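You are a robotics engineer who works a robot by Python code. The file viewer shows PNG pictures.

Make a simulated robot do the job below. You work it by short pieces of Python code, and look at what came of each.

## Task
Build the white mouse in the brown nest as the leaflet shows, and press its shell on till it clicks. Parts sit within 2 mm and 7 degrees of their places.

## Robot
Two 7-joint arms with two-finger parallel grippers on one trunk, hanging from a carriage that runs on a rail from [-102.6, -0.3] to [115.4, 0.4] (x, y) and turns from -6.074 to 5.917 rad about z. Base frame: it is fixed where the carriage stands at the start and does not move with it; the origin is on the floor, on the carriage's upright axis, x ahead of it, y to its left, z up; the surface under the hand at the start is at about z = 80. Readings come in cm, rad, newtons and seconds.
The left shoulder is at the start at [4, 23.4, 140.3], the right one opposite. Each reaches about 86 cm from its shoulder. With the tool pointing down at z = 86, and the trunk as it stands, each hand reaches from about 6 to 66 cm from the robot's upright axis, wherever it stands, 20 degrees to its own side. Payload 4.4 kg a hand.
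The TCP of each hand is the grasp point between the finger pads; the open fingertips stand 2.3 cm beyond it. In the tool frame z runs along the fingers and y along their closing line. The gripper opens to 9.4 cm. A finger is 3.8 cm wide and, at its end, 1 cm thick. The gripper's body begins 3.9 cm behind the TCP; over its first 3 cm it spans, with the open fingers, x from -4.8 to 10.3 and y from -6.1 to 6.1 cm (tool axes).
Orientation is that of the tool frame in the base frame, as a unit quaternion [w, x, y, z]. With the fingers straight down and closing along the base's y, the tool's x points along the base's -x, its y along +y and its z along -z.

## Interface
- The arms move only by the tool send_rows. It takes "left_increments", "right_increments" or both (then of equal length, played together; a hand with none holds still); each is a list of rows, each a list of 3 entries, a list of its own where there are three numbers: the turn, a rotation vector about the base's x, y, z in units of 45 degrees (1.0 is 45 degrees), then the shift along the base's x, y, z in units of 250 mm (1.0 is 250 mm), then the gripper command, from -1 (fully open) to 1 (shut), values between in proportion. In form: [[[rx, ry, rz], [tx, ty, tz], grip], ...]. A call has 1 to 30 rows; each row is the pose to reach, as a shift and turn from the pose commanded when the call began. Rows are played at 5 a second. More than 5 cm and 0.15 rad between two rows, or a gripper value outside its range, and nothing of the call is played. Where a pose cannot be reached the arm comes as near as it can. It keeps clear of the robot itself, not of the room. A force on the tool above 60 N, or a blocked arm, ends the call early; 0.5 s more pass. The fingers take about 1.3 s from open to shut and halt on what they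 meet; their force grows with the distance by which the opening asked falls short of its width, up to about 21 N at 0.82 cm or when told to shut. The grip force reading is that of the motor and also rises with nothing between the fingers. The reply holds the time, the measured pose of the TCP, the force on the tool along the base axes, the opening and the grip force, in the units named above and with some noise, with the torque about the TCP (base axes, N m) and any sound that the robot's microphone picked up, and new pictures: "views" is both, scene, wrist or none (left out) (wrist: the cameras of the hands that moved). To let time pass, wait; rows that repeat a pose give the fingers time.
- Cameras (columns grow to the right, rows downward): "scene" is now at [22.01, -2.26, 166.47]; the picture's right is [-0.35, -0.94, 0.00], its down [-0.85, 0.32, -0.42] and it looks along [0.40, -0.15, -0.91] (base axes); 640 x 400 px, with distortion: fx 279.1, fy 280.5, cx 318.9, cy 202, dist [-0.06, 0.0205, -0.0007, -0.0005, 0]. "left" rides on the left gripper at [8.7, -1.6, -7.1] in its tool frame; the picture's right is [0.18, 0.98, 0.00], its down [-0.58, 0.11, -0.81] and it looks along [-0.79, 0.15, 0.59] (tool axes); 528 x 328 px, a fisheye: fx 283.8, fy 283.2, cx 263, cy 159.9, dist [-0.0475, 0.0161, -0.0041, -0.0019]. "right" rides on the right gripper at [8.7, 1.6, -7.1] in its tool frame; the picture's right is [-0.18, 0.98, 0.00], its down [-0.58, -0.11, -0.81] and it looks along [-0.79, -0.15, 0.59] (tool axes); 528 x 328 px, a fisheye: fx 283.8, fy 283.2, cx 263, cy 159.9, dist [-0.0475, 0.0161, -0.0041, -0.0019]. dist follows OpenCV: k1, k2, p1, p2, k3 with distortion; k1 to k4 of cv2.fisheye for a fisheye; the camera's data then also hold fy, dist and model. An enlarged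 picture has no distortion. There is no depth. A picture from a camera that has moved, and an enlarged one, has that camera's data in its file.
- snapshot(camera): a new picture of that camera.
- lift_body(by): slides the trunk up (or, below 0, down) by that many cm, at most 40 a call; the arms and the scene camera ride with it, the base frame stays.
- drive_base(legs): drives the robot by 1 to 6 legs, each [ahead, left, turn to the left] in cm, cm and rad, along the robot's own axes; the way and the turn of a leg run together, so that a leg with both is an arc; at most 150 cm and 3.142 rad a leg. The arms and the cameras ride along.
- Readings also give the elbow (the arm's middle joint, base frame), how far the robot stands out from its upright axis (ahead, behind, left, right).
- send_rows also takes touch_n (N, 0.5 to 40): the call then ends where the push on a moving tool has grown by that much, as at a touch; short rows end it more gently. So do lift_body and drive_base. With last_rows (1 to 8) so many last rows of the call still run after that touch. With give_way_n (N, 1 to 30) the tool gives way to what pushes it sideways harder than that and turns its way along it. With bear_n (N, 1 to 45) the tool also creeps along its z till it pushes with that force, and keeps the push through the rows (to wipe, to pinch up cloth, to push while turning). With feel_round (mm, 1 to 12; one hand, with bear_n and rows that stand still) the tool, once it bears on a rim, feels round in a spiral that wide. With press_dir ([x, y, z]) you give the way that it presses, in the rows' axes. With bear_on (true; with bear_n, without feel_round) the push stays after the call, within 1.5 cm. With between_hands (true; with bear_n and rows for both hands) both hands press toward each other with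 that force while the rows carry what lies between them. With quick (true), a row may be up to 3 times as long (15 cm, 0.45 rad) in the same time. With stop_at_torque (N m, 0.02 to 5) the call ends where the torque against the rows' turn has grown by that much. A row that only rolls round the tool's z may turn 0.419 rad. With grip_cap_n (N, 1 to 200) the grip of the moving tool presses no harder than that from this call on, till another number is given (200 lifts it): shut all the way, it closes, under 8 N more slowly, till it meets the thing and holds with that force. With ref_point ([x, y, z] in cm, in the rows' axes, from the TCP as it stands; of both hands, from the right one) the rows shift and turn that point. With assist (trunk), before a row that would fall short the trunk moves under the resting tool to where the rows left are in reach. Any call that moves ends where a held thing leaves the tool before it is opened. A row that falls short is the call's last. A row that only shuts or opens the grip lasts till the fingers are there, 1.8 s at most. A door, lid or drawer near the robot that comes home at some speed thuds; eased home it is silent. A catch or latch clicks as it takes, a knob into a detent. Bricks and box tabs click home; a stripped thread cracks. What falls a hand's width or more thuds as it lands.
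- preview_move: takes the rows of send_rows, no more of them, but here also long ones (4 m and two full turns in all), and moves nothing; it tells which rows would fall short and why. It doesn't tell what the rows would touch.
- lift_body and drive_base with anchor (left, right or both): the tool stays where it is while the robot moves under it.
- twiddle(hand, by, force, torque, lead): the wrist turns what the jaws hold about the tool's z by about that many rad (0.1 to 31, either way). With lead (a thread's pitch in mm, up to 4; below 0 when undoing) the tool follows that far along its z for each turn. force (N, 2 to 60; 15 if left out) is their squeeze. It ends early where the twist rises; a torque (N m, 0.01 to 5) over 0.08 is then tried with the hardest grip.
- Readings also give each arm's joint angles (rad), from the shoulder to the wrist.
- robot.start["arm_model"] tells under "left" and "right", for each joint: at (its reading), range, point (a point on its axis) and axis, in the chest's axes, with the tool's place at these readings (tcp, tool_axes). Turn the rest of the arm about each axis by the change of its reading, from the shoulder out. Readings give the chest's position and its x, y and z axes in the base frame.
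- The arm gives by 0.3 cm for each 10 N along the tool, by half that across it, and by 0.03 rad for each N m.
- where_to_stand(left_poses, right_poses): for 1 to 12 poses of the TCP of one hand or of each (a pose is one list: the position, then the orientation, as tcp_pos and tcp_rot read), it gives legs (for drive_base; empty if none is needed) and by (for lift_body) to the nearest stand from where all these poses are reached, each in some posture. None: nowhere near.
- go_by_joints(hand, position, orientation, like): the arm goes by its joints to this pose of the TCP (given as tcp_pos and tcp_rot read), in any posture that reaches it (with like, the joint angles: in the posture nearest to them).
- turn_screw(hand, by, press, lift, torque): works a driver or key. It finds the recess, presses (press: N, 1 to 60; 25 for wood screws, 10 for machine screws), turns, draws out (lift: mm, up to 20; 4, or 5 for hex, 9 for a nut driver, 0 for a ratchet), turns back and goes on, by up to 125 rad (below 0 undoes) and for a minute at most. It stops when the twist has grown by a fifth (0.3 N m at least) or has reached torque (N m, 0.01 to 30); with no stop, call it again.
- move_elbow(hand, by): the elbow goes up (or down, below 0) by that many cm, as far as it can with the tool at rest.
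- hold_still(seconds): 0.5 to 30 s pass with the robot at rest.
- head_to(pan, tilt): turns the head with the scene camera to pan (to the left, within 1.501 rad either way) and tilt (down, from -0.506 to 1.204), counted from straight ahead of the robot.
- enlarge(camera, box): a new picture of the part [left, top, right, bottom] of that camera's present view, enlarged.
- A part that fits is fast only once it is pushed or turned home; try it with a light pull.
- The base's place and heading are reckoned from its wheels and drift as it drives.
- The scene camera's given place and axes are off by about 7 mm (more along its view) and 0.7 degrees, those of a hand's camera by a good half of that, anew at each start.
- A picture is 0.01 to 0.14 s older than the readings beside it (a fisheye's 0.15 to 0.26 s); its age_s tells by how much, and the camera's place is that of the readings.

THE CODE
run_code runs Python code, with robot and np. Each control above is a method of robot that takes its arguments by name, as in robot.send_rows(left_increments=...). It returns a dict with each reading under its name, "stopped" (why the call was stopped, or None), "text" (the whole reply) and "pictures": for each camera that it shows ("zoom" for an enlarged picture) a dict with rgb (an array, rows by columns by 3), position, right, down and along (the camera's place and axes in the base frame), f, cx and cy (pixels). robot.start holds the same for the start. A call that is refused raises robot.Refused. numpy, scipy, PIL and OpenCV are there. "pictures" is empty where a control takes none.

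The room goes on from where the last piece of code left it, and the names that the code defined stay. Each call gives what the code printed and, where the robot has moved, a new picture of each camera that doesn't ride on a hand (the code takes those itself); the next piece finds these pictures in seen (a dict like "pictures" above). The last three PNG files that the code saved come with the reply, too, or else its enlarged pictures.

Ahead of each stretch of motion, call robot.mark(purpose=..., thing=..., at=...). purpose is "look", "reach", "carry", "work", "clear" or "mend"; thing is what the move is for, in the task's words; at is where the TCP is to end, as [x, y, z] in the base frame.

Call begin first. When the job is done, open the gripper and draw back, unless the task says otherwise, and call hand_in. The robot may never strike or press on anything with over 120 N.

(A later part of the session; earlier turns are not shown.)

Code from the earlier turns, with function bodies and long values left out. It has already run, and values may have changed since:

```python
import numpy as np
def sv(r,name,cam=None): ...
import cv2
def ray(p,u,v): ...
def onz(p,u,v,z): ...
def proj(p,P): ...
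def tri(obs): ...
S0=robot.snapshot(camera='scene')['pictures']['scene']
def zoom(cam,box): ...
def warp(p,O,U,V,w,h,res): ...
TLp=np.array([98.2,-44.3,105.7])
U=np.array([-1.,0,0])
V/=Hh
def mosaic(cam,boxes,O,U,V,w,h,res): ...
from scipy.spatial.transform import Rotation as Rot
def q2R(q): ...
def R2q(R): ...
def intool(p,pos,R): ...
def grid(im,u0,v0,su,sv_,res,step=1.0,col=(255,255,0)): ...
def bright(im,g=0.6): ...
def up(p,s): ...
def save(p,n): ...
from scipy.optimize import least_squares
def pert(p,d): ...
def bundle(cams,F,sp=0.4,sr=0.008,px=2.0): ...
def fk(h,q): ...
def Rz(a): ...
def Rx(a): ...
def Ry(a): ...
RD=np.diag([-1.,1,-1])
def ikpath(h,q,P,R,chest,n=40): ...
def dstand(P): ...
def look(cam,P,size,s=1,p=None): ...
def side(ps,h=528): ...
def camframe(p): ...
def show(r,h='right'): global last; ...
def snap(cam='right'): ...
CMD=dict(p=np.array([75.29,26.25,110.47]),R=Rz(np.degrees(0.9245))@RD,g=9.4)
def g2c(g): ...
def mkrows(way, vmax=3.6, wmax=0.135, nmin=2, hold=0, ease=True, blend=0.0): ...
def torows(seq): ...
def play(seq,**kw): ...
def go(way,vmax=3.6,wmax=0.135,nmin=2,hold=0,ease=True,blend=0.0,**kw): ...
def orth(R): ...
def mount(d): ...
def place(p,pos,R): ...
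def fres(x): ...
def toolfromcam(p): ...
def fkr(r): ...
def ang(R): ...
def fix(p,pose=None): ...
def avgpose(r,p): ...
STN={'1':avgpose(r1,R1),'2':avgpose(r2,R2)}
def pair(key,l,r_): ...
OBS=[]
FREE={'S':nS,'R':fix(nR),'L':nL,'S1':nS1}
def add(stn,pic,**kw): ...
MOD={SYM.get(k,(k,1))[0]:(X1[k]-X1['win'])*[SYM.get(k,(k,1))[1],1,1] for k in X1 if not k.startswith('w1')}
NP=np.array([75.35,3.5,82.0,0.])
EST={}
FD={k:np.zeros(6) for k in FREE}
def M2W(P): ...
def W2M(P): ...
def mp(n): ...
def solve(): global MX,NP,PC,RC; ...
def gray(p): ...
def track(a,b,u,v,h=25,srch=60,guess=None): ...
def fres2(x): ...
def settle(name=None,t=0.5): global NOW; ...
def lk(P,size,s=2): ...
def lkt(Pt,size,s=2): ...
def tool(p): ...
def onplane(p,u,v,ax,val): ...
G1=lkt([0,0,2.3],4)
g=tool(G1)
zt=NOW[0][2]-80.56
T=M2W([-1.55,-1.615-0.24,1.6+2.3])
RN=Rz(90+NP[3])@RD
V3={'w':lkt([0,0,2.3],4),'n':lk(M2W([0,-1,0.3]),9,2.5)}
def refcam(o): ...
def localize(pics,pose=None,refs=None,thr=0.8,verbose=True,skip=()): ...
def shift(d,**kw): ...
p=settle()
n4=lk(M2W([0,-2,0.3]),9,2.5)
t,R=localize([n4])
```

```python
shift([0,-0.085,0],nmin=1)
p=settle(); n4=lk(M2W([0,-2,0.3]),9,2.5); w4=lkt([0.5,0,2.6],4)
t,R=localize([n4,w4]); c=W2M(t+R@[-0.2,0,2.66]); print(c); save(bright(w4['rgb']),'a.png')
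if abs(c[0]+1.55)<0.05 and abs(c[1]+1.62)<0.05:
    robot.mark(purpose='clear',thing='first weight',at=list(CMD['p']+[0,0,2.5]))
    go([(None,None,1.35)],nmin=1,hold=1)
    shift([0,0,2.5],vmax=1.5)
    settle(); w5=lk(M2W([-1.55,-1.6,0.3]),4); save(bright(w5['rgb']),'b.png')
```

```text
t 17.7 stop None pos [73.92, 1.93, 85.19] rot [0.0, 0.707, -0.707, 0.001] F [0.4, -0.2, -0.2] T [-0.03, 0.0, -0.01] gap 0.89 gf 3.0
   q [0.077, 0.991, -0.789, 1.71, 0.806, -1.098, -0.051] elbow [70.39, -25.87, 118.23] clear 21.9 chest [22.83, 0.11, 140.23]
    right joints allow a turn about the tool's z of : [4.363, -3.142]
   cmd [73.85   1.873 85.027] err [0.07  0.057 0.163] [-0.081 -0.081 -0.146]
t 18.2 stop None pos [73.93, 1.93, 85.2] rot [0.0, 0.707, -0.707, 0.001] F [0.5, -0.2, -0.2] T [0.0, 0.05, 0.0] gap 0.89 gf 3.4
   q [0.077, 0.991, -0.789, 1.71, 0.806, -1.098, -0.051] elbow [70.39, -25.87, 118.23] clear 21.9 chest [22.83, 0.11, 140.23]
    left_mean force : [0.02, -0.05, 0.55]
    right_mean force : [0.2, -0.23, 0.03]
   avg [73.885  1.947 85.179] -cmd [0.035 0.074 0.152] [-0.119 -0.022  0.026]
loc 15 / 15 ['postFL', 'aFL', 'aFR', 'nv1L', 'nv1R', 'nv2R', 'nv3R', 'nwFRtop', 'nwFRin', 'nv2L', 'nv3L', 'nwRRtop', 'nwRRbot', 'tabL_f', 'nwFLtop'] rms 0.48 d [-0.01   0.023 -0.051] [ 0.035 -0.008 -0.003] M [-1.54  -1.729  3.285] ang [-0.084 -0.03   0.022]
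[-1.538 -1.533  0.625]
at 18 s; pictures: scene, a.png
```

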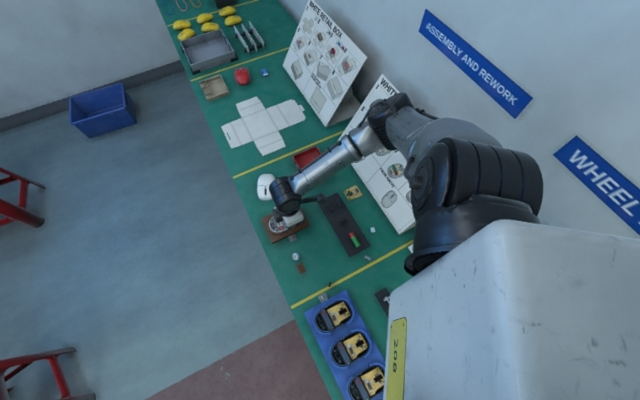

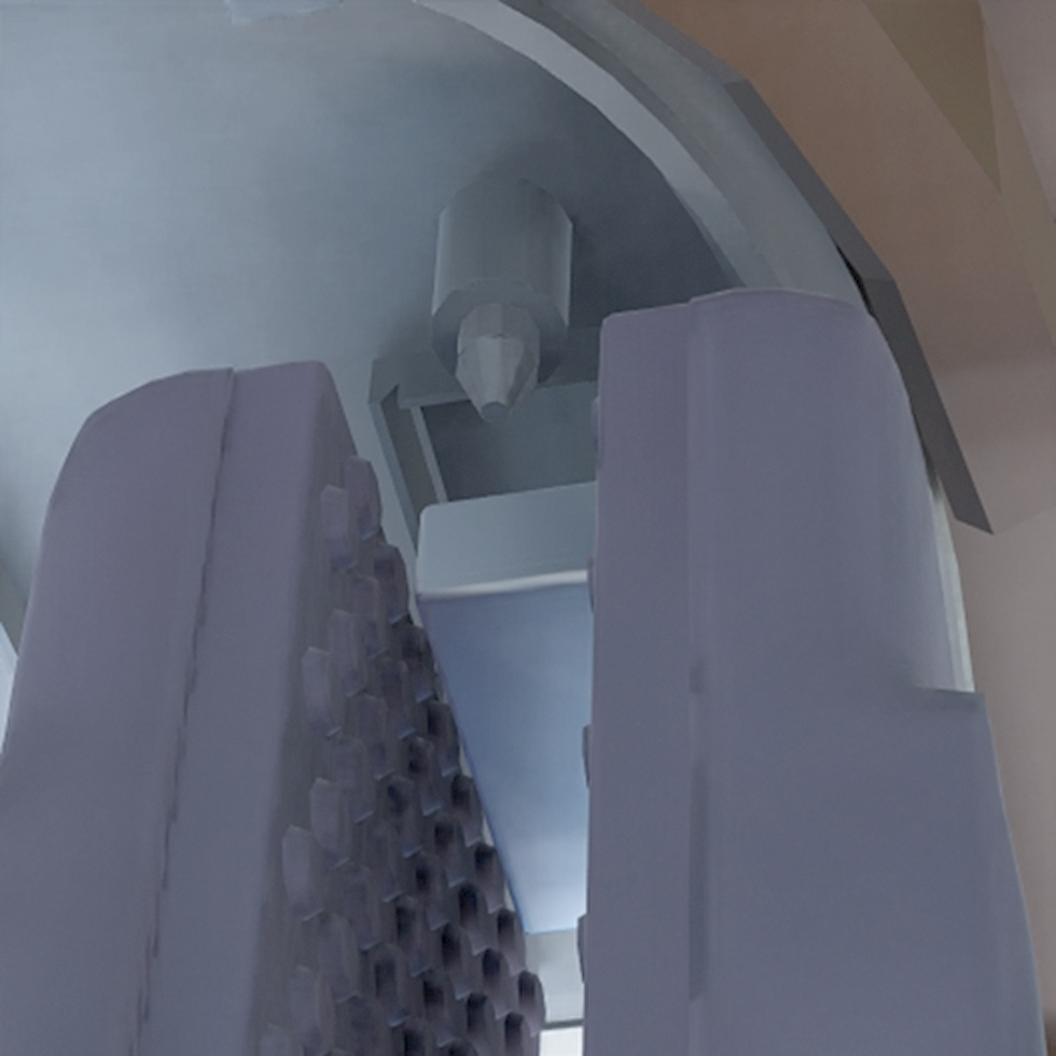

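```python
shift([0,-0.1,0],nmin=1)
p=settle(); n4=lk(M2W([0,-2,0.3]),9,2.5); w4=lkt([0.5,0,2.6],4)
t,R=localize([n4,w4]); c=W2M(t+R@[-0.2,0,2.66]); print(c); save(bright(w4['rgb']),'a.png')
if abs(c[0]+1.55)<0.055 and abs(c[1]+1.62)<0.055:
    robot.mark(purpose='clear',thing='first weight',at=list(CMD['p']+[0,0,2.5]))
    go([(None,None,1.35)],nmin=1,hold=1)
    shift([0,0,2.5],vmax=1.5)
    settle(); w5=lk(M2W([-1.55,-1.6,0.3]),4); save(bright(w5['rgb']),'b.png')
```

```text
t 18.7 stop None pos [73.86, 1.84, 85.06] rot [0.0, 0.707, -0.707, 0.001] F [1.1, -0.3, -0.3] T [0.03, -0.01, 0.02] gap 0.89 gf 3.4
   q [0.073, 0.993, -0.789, 1.71, 0.806, -1.094, -0.051] elbow [70.13, -25.93, 118.25] clear 21.8 chest [22.83, 0.1, 140.23]
    right joints allow a turn about the tool's z of : [4.363, -3.142]
   cmd [73.85   1.773 85.027] err [0.01  0.067 0.033] [-0.081 -0.081 -0.146]
t 19.2 stop None pos [73.85, 1.84, 85.06] rot [0.0, 0.707, -0.707, 0.001] F [0.0, 0.3, -0.5] T [-0.03, 0.02, -0.01] gap 0.89 gf 3.3
   q [0.073, 0.993, -0.789, 1.71, 0.806, -1.094, -0.051] elbow [70.13, -25.93, 118.25] clear 21.8 chest [22.83, 0.11, 140.23]
    left_mean force : [-0.13, -0.19, -0.34]
    right_mean force : [-0.15, -0.08, -0.04]
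   avg [73.854  1.82  85.053] -cmd [0.004 0.046 0.026] [-0.103 -0.023  0.021]
loc 17 / 17 ['postFL', 'aFL', 'aFR', 'nv1L', 'nv1R', 'nv2R', 'nv3R', 'bFL', 'nwFRtop', 'nwFRin', 'nv2L', 'nv3L', 'nwRRtop', 'nwRRbot', 'tabL_f', 'nwFLtop', 'bFL'] rms 0.47 d [0.069 0.022 0.073] [ 0.05  -0.011 -0.009] M [-1.493 -1.858  3.283] ang [-0.053 -0.035  0.011]
[-1.491 -1.661  0.623]
at 19 s; pictures: scene, a.png
```

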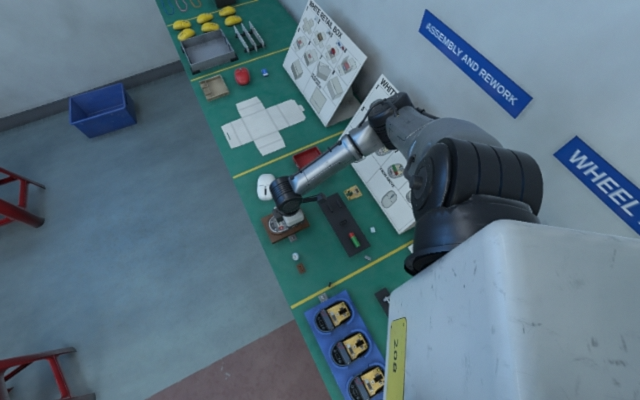

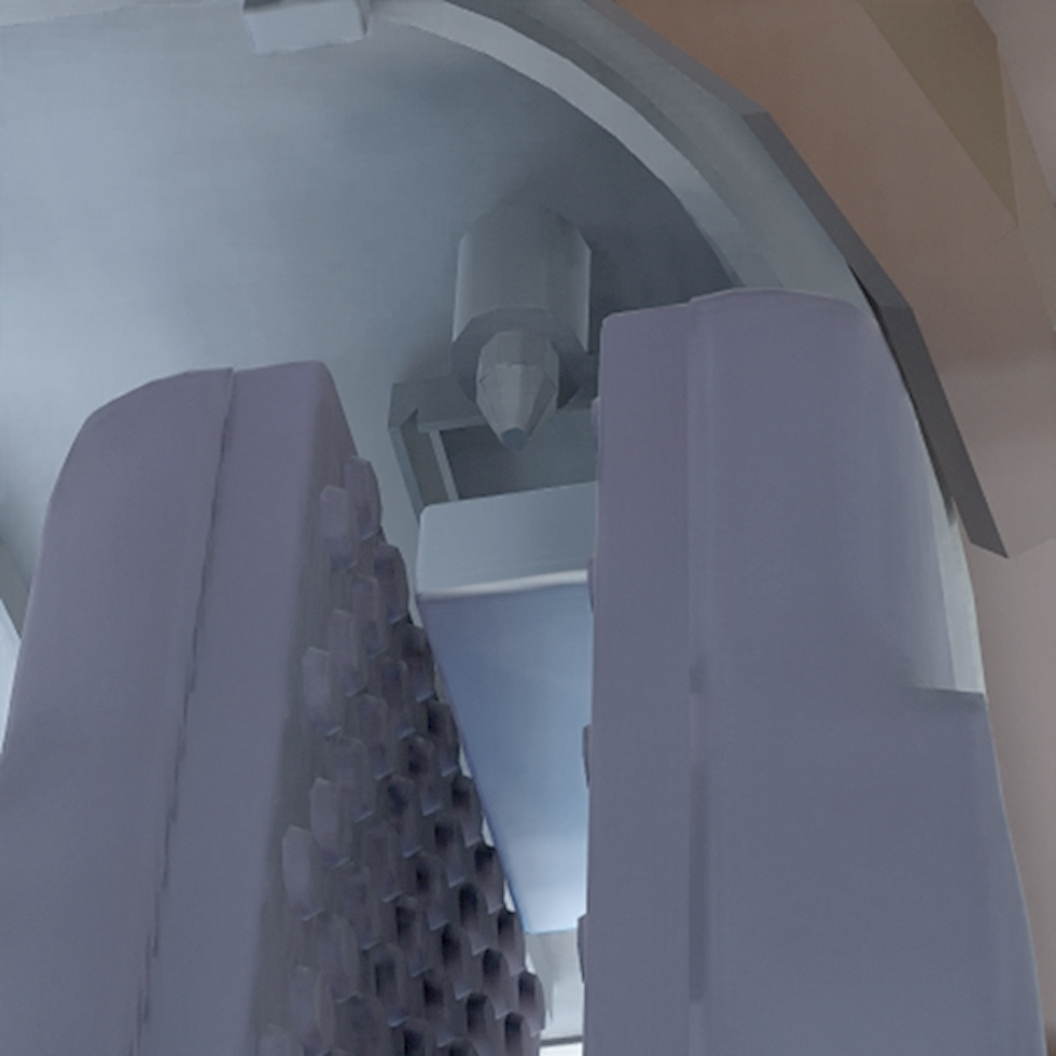

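```python
robot.mark(purpose='clear',thing='first weight',at=list(CMD['p']+[0,0,2.5]))
go([(None,None,1.35)],nmin=1,hold=1)
shift([0,0,2.5],vmax=1.5)
settle(); w5=lk(M2W([-1.55,-1.6,0.3]),4); save(bright(w5['rgb']),'b.png')
n5=lk(M2W([0,-2,0.3]),9,2.5); P5=localize([n5]); save(n5,'a.png')
```

```text
t 20.1 stop None pos [73.84, 1.85, 85.05] rot [0.0, 0.707, -0.707, 0.001] F [0.1, -0.4, 0.4] T [-0.01, 0.01, 0.02] gap 1.36 gf 0.1
   q [0.073, 0.993, -0.789, 1.71, 0.806, -1.094, -0.051] elbow [70.13, -25.93, 118.25] clear 21.8 chest [22.83, 0.11, 140.23]
    left_mean force : [-0.14, -0.37, 0.04]
    right_mean force : [0.05, 0.04, -0.15]
    right joints allow a turn about the tool's z of : [4.363, -3.142]
   cmd [73.85   1.773 85.027] err [-0.01   0.077  0.023] [-0.081 -0.081 -0.146]
t 21.2 stop None pos [73.93, 1.82, 87.63] rot [0.0, 0.707, -0.707, 0.001] F [0.2, -0.1, 0.2] T [-0.04, -0.01, -0.02] gap 1.36 gf 0.1
   q [0.072, 1.04, -0.771, 1.787, 0.829, -1.131, -0.023] elbow [70.94, -26.82, 119.61] clear 21.9 chest [22.83, 0.1, 140.23]
    right joints allow a turn about the tool's z of : [4.363, -3.142]
   cmd [73.85   1.773 87.527] err [0.08  0.047 0.103] [-0.081 -0.081 -0.146]
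t 21.7 stop None pos [73.93, 1.83, 87.61] rot [0.0, 0.707, -0.707, 0.001] F [-0.5, 0.5, -0.4] T [0.0, 0.0, 0.01] gap 1.36 gf 0.2
   q [0.072, 1.04, -0.773, 1.787, 0.829, -1.129, -0.023] elbow [71.34, -26.44, 119.6] clear 22.2 chest [22.83, 0.11, 140.23]
    left_mean force : [0.17, -0.15, 0.15]
    right_mean force : [0.04, -0.26, -0.1]
   avg [73.907  1.814 87.619] -cmd [0.057 0.041 0.092] [-0.078 -0.01   0.024]
loc 13 / 15 ['postFL', 'aFR', 'bFL', 'winFR', 'nv1L', 'nv1R', 'nv2R', 'nv3R', 'winRR', 'nwFRin', 'nv2L', 'nv3L', 'nwFLtop'] rms 0.54 d [ 0.012 -0.034 -0.002] [ 0.009 -0.003  0.106] M [-1.497 -1.919  5.774] ang [-0.069 -0.013  0.13 ]
at 22 s; pictures: scene, b.png, a.png
```

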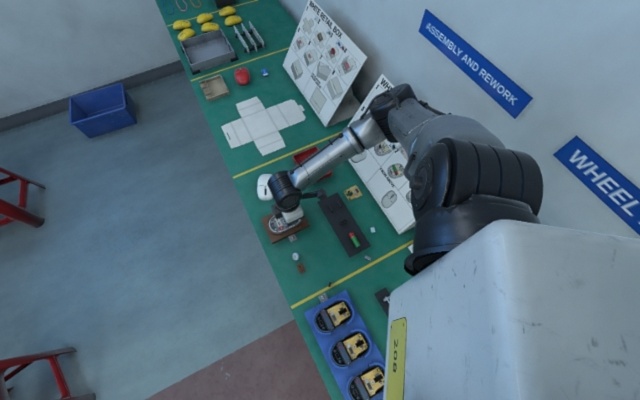

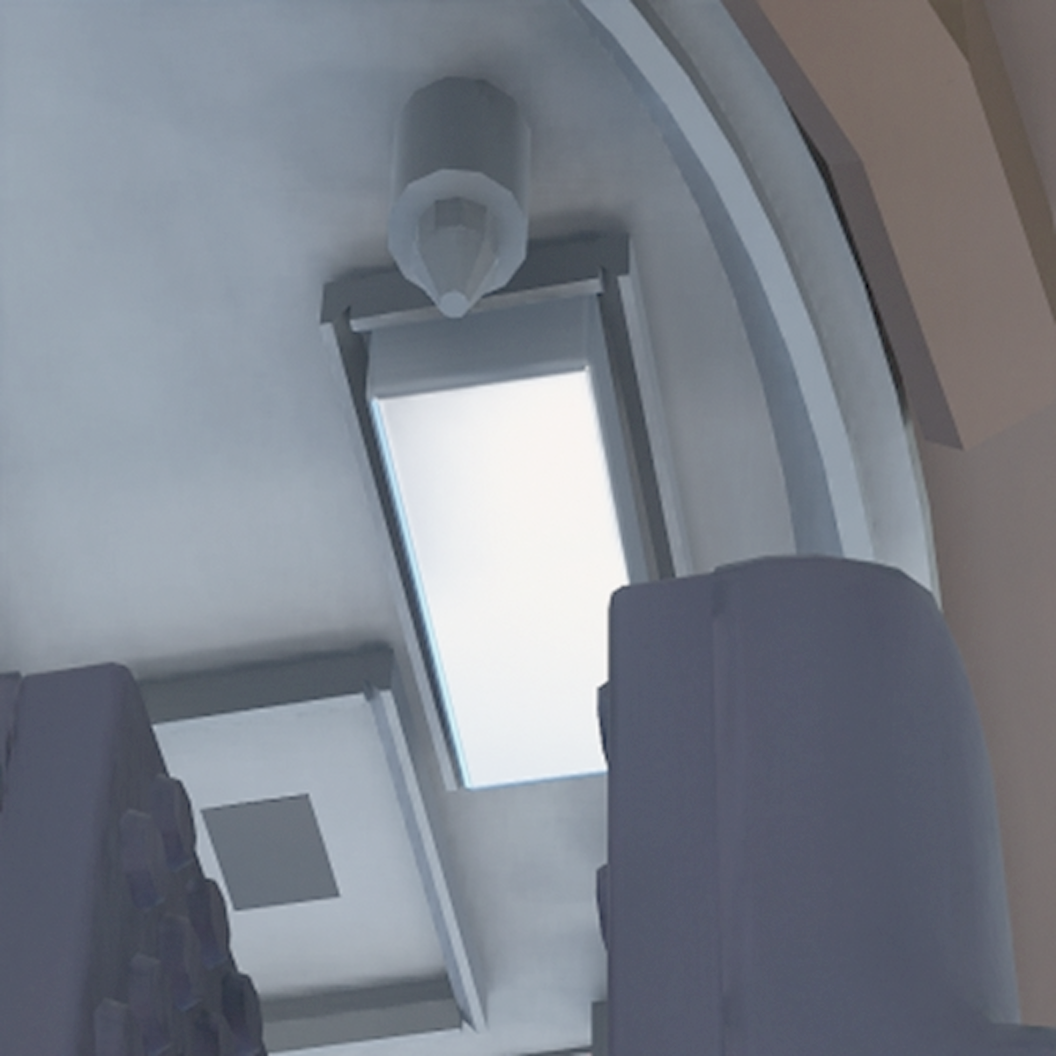

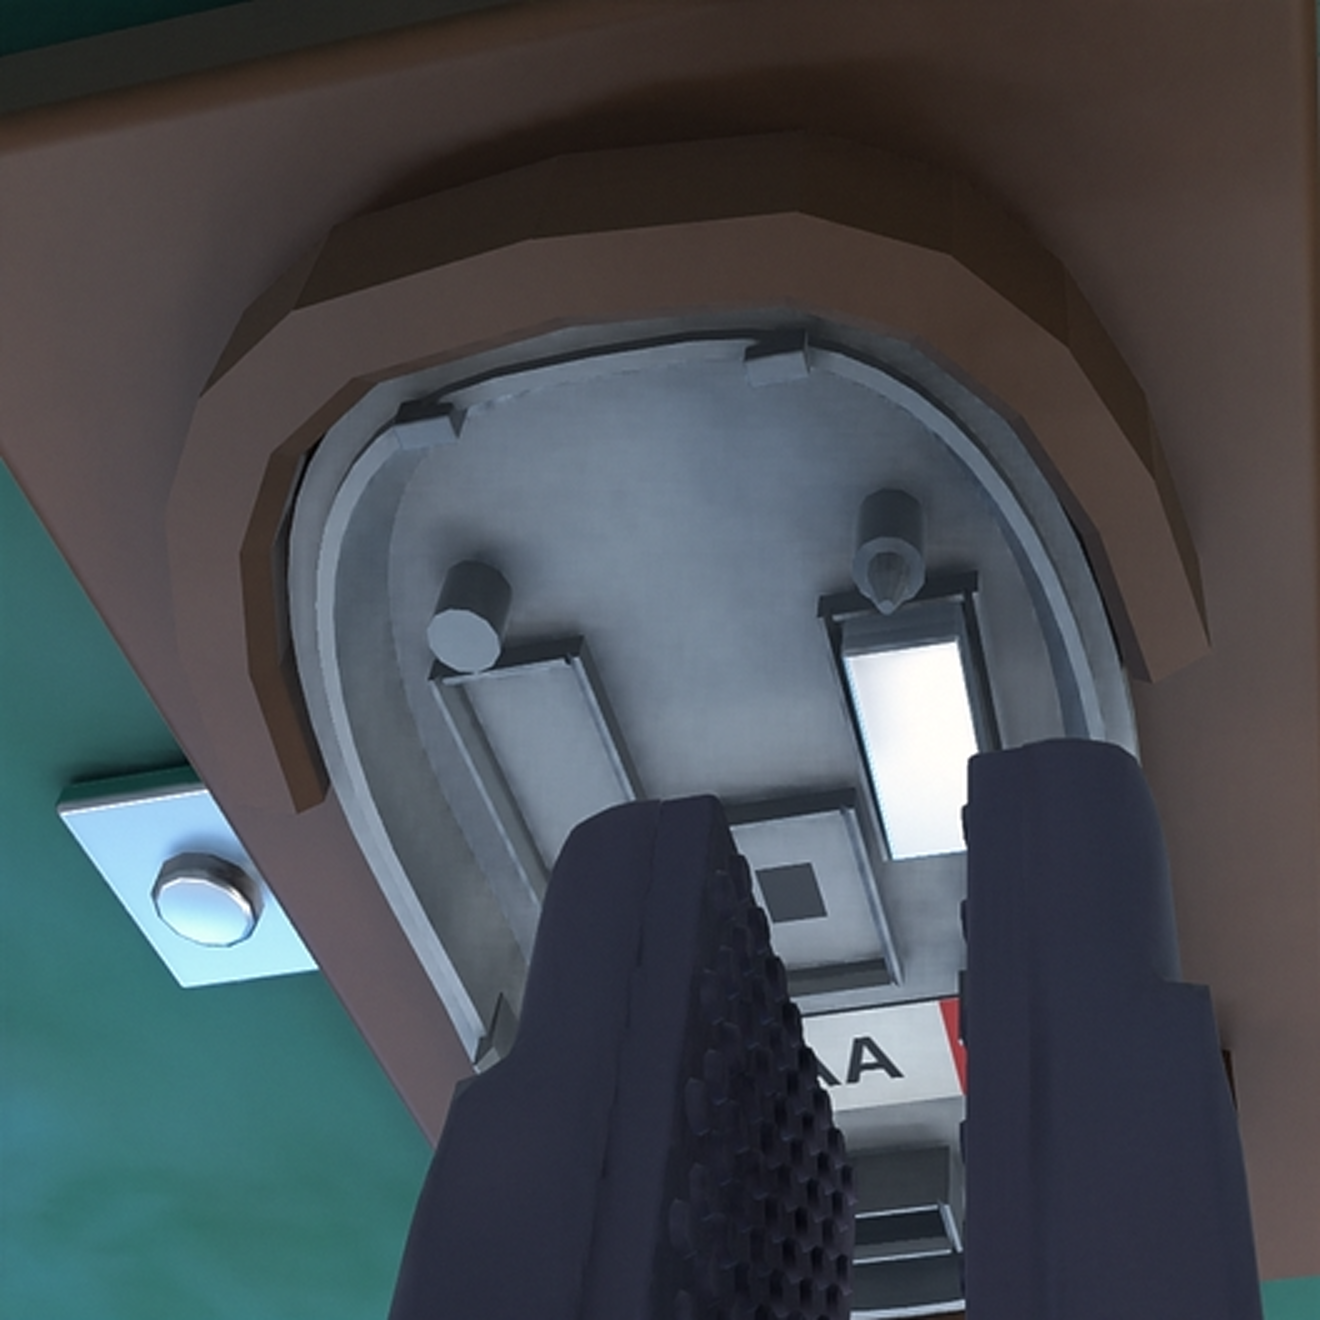

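```python
q=fix(w5,P5); print([W2M(onz(q,*uv,NP[2]+0.49)) for uv in((371,399),(589,366),(465,789))])
S0c=pert(S0,FD['S'])
def mos(u,v,z):
    P=np.array([102-v*0.04,15-u*0.04,80]); return onz(S0c,*proj(S0,P)[0],z)
print('w1',mos(399,811,80.55)); W2=mos(747.5,1220.8,80.55); print('w2',W2,'lens',mos(910,1038,80.3))
CMD['p']=P5[0].copy()
Rw=Rz(36)@RD; T=W2+Rw@[0.2,0,0]; T[2]=84.8
robot.mark(purpose='reach',thing='second weight',at=[T[0],T[1],82.7])
go([([T[0]+2,T[1]+1.5,88],Rw,1.7),(T,None,None)],blend=1.0)
p=settle(); save(p,'a.png'); w6=lk(W2,4); save(w6,'b.png'); P6=NOW
V6={'bat':lk([60,-13.8,81],8),'lens':lk([60,-21.1,80.3],4),'board':lk([75.2,-22.2,80.3],7)}
save(side([V6['bat'],V6['lens']]),'c.png')
```

```text
[array([-1.11 , -2.598,  0.49 ]), array([-1.972, -2.594,  0.49 ]), array([-1.069, -0.65 ,  0.49 ])]
w1 [68.819 -0.574 80.55 ]
w2 [ 52.514 -14.305  80.55 ] lens [ 59.822 -20.836  80.3  ]
t 24.4 stop None pos [52.31, -14.48, 84.7] rot [0.002, -0.311, 0.95, 0.001] F [0.1, -0.4, -0.6] T [0.02, 0.01, -0.01] gap 1.69 gf 0.1
   q [-0.702, 0.969, -0.602, 2.103, 0.182, -0.99, 1.271] elbow [60.16, -39.08, 121.44] clear 16.2 chest [22.83, 0.1, 140.23]
    right joints allow a turn about the tool's z of : [3.142, -5.411]
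   cmd [ 52.352 -14.423  84.8  ] err [-0.042 -0.057 -0.1  ] [ 0.18  -0.183  0.254]
t 24.9 stop None pos [52.31, -14.46, 84.75] rot [0.002, -0.311, 0.95, 0.001] F [0.1, -0.2, -0.3] T [-0.01, -0.02, 0.02] gap 1.69 gf 0.1
   q [-0.7, 0.969, -0.602, 2.105, 0.183, -0.993, 1.269] elbow [60.23, -38.83, 121.49] clear 16.3 chest [22.83, 0.11, 140.23]
    left_mean force : [0.05, -0.08, 0.06]
    right_mean force : [-0.02, -0.46, -0.28]
   avg [ 52.343 -14.451  84.76 ] -cmd [-0.009 -0.029 -0.04 ] [ 0.126 -0.082  0.321]
at 25 s; pictures: scene, a.png, b.png
```

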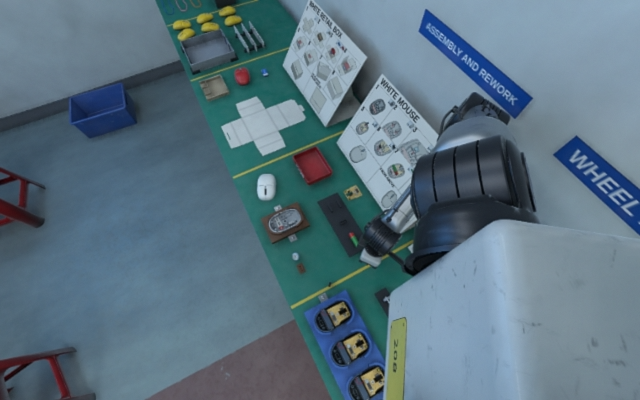

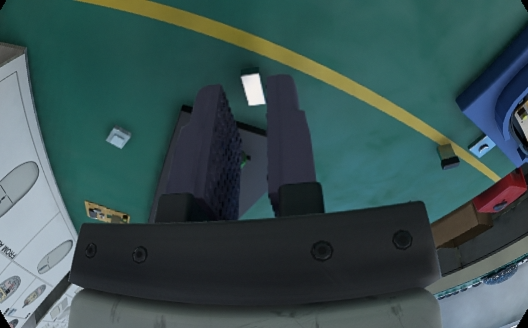

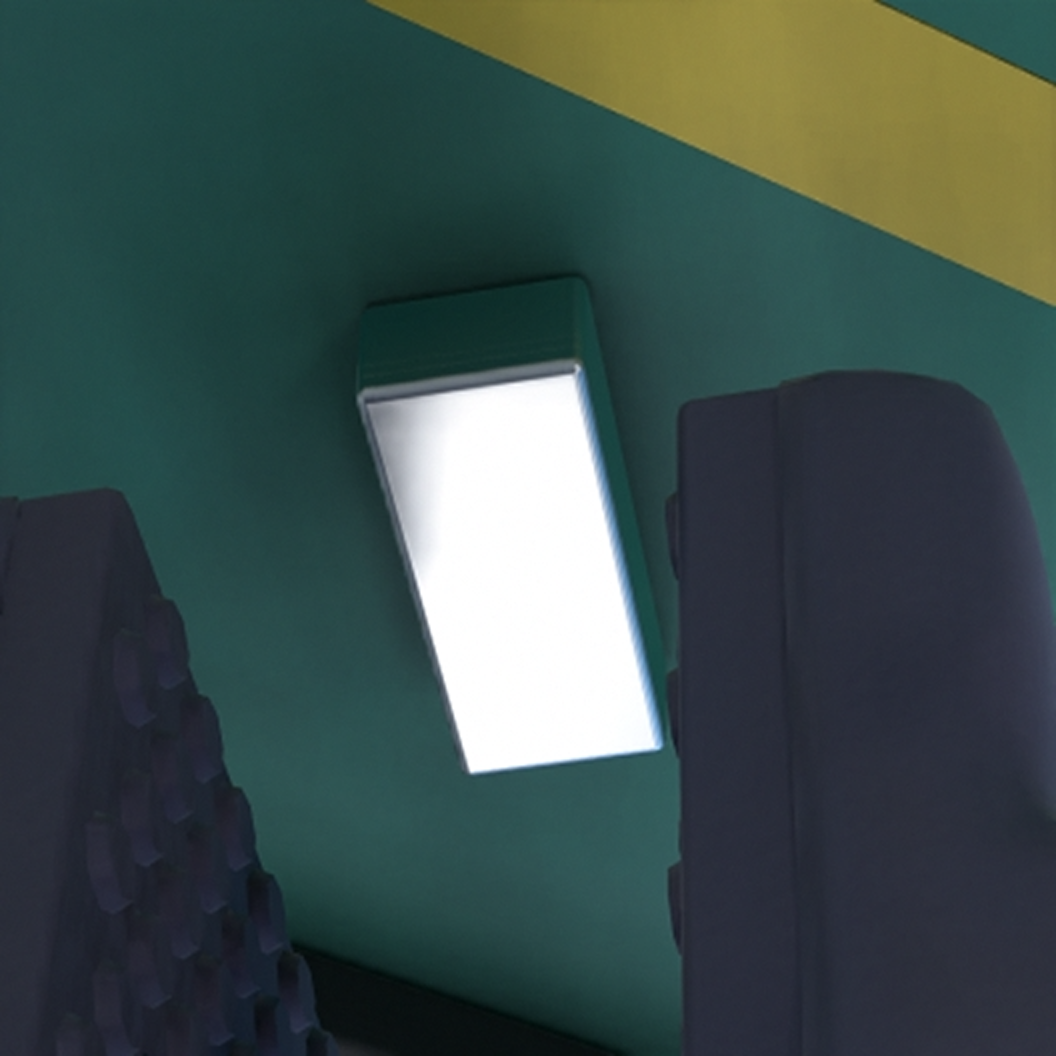

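```python
q=fix(w6,P6)
for z in (80.45,80.55,80.65):
    C=np.array([onz(q,*uv,z) for uv in((357,394),(582,360),(663,749),(466,775))]); d=(C[2]+C[3]-C[0]-C[1])/2
    print(z,C.mean(0),np.linalg.norm(d),np.linalg.norm(C[0]-C[1]),np.linalg.norm(C[2]-C[3]),np.degrees(np.arctan2(d[1],d[0])))
print(V6.keys()); V6['dong']=lk([50.6,0.4,81],5)
S2=snap('scene')
bx=[[x,y,x+64,y+40] for x in (330,380) for y in (70,100,130,160,190)]
save(mosaic('scene',bx,TLp,U,V,43.5,31,0.03),'a.png')
save(side([up(V6['lens'],.75),up(V6['dong'],.75)]),'b.png'); save(V6['board'],'c.png')
```

```text
80.45 [ 52.714 -14.295  80.45 ] 2.010778019694836 0.8874036383226198 0.8696363151702816 35.69748288186307
80.55 [ 52.637 -14.328  80.55 ] 1.9922268737084223 0.879216581232202 0.8616131768229381 35.697482881863124
80.65 [ 52.56 -14.36  80.65] 1.9736757277220063 0.8710295241417843 0.8535900384755905 35.69748288186308
dict_keys(['bat', 'lens', 'board'])
at 25 s; pictures: a.png, b.png, c.png
```

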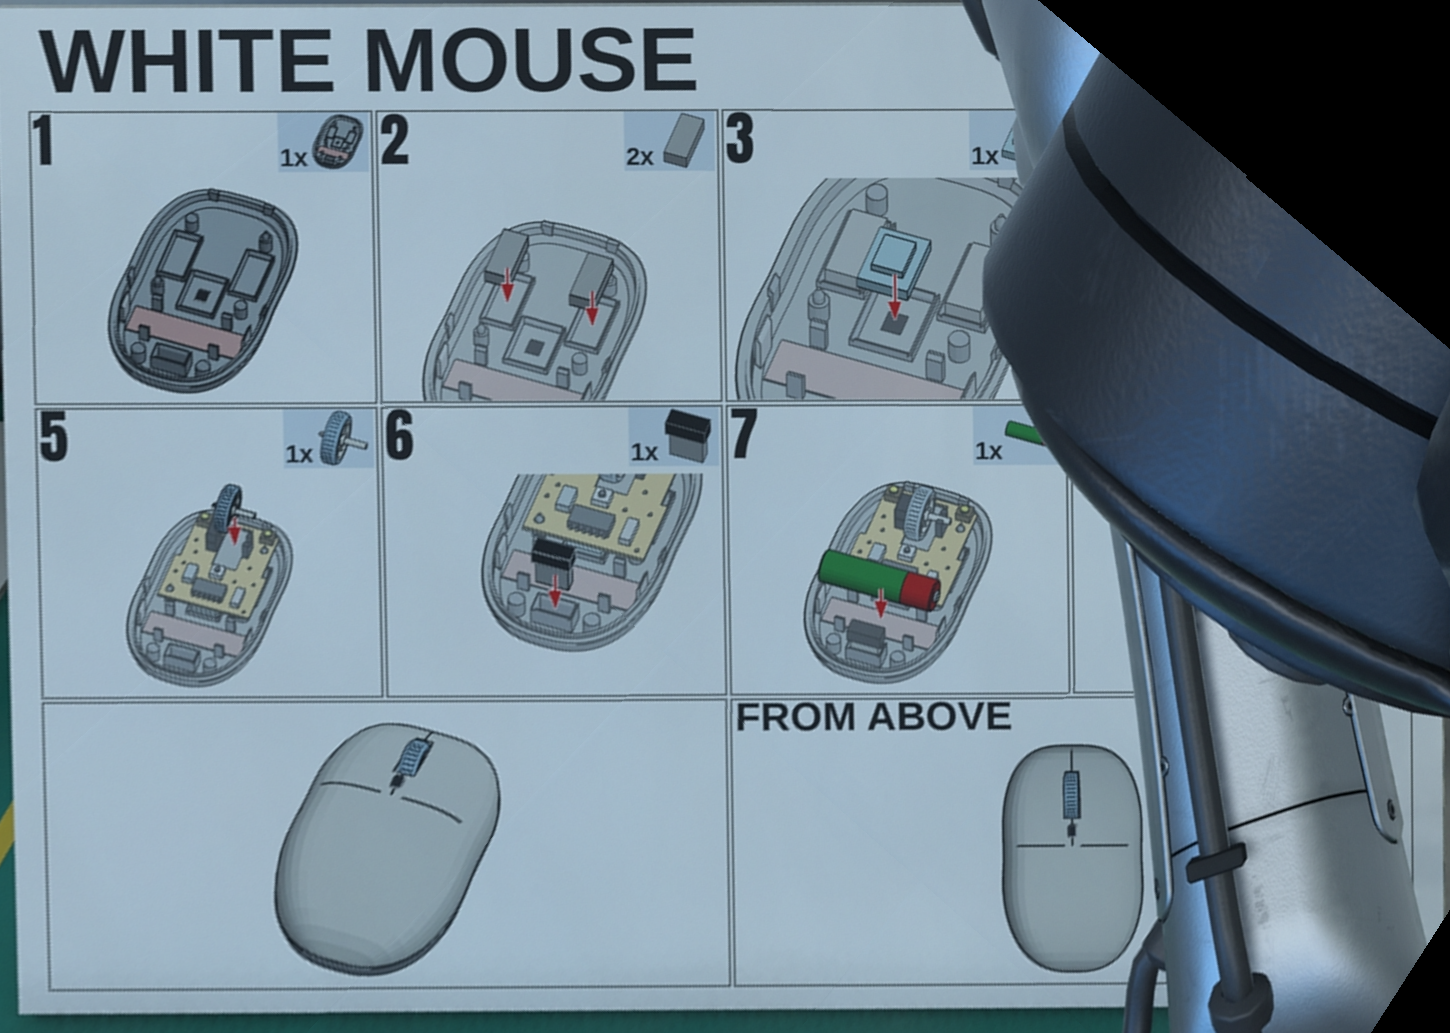

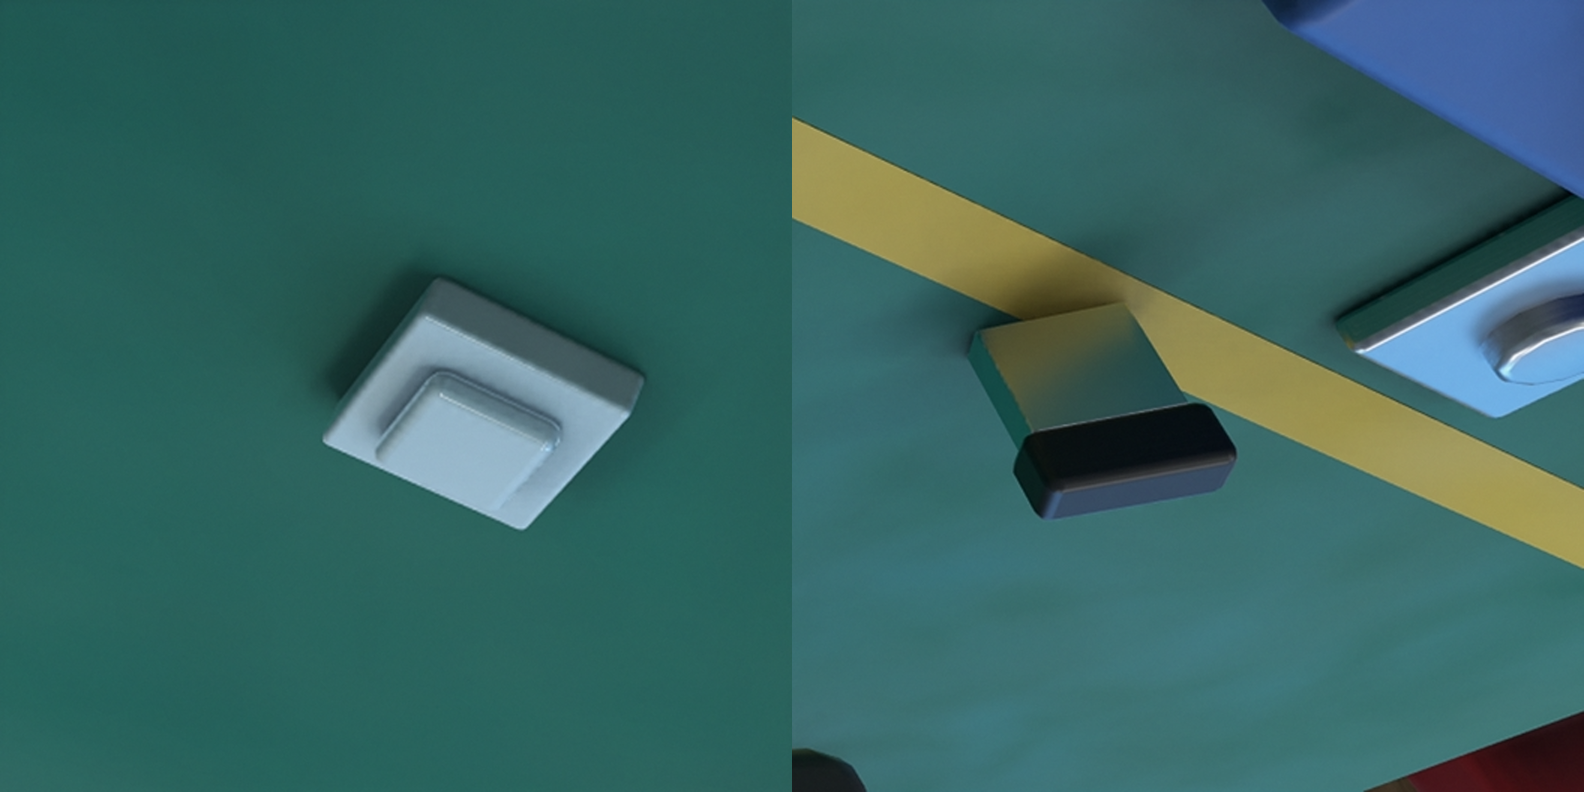

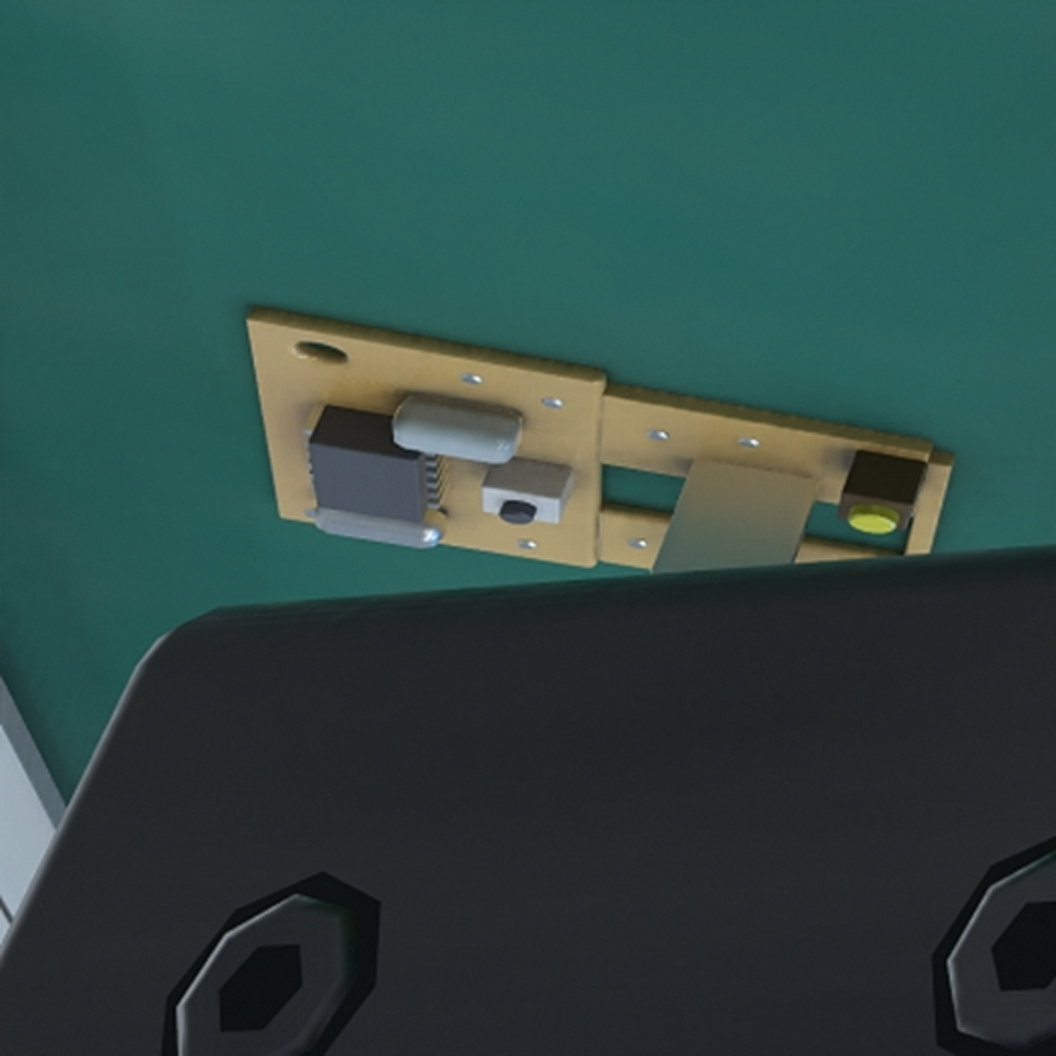

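```python
CMD['p']=P6[0].copy()
Rw=Rz(35.45)@RD; T=np.array([52.61,-14.34,82.66])+Rw@[0.2,0,0]
go([(T,Rw,None)],vmax=1.5)
go([(None,None,0)],nmin=1,grip_cap_n=5)
settle(); PG2=NOW; G2=lkt([0,0,2.3],4); save(G2,'a.png')
print([track(G1,G2,*uv) for uv in((385,437),(497,788),(390,345))])
if 0.8<last['right_finger_gap']<0.97:
    T=M2W([1.55,-1.82,4.0]); RN=Rz(90+NP[3])@RD
    robot.mark(purpose='carry',thing='second weight',at=[T[0],T[1],85.15])
    go([([CMD['p'][0],CMD['p'][1],87.5],None,None),([T[0],T[1],87.5],RN,None),(T,None,None)],vmax=3.0,blend=0.7)
    settle(); n7=lk(M2W([0,-2,0.3]),9,2.5); w7=lkt([0,0,2.3],4); P7=localize([n7]); save(n7,'b.png'); save(w7,'c.png')
```

```text
t 25.9 stop None pos [52.39, -14.51, 82.57] rot [0.0, -0.304, 0.953, 0.001] F [-1.0, 0.4, -0.6] T [0.01, 0.02, -0.02] gap 1.69 gf 0.0
   q [-0.674, 0.927, -0.613, 2.032, 0.185, -0.96, 1.251] elbow [59.14, -38.33, 120.08] clear 15.2 chest [22.83, 0.11, 140.23]
    right joints allow a turn about the tool's z of : [3.142, -5.411]
   cmd [ 52.447 -14.456  82.66 ] err [-0.057 -0.054 -0.09 ] [ 0.109  0.035 -0.065]
t 27.1 stop None pos [52.4, -14.51, 82.58] rot [0.0, -0.304, 0.953, 0.002] F [0.3, -0.1, 0.1] T [0.02, 0.0, -0.02] gap 0.86 gf 6.2
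   q [-0.674, 0.927, -0.613, 2.032, 0.185, -0.96, 1.251] elbow [59.14, -38.33, 120.08] clear 15.2 chest [22.83, 0.11, 140.23]
    left_mean force : [-0.06, 0.17, 0.02]
    right_mean force : [-0.08, -0.04, -0.04]
    right joints allow a turn about the tool's z of : [3.142, -5.411]
   cmd [ 52.447 -14.456  82.66 ] err [-0.047 -0.054 -0.08 ] [ 0.218  0.07  -0.065]
t 27.6 stop None pos [52.4, -14.51, 82.58] rot [0.0, -0.304, 0.953, 0.002] F [0.1, 0.0, 0.2] T [0.01, 0.01, -0.01] gap 0.86 gf 6.8
   q [-0.674, 0.927, -0.613, 2.032, 0.185, -0.96, 1.251] elbow [59.14, -38.33, 120.08] clear 15.2 chest [22.83, 0.11, 140.23]
    left_mean force : [0.03, 0.43, 0.17]
    right_mean force : [-0.08, -0.18, -0.09]
   avg [ 52.413 -14.456  82.657] -cmd [-0.034  0.    -0.003] [ 0.211  0.03  -0.047]
[((387, 452), 0.89), ((499, 796), 0.97), ((392, 358), 0.98)]
t 30.9 stop None pos [76.96, 1.98, 85.78] rot [0.0, 0.709, -0.705, 0.0] F [-0.7, -0.3, -0.4] T [-0.01, 0.01, 0.01] gap 0.86 gf 6.3
   q [0.112, 1.009, -0.771, 1.655, 0.873, -1.093, -0.133] elbow [71.07, -25.4, 118.73] clear 22.5 chest [22.83, 0.1, 140.23]
    right joints allow a turn about the tool's z of : [4.538, -3.142]
   cmd [76.966  1.889 85.843] err [-0.006  0.091 -0.063] [0.    0.    0.145]
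t 31.4 stop None pos [77.14, 1.97, 85.68] rot [0.001, 0.709, -0.705, 0.0] F [-0.6, -0.2, -0.9] T [0.03, 0.08, -0.01] gap 0.86 gf 5.8
   q [0.112, 1.009, -0.771, 1.653, 0.873, -1.091, -0.133] elbow [71.07, -25.4, 118.73] clear 22.5 chest [22.83, 0.11, 140.23]
    left_mean force : [-0.73, 0.08, 0.09]
    right_mean force : [-0.14, 0.25, -0.02]
   avg [77.071  1.952 85.773] -cmd [ 0.105  0.063 -0.07 ] [-0.046 -0.02   0.142]
loc 8 / 12 ['nwFRtop', 'winFR', 'nv1L', 'nv1R', 'nv2R', 'winRR', 'nv2L', 'nwRRtop'] rms 0.59 d [-0.067 -0.021  0.088] [0.061 0.039 0.069] M [ 1.588 -1.778  4.017] ang [0.015 0.018 0.211]
at 31 s; pictures: scene, a.png, b.png, c.png
```

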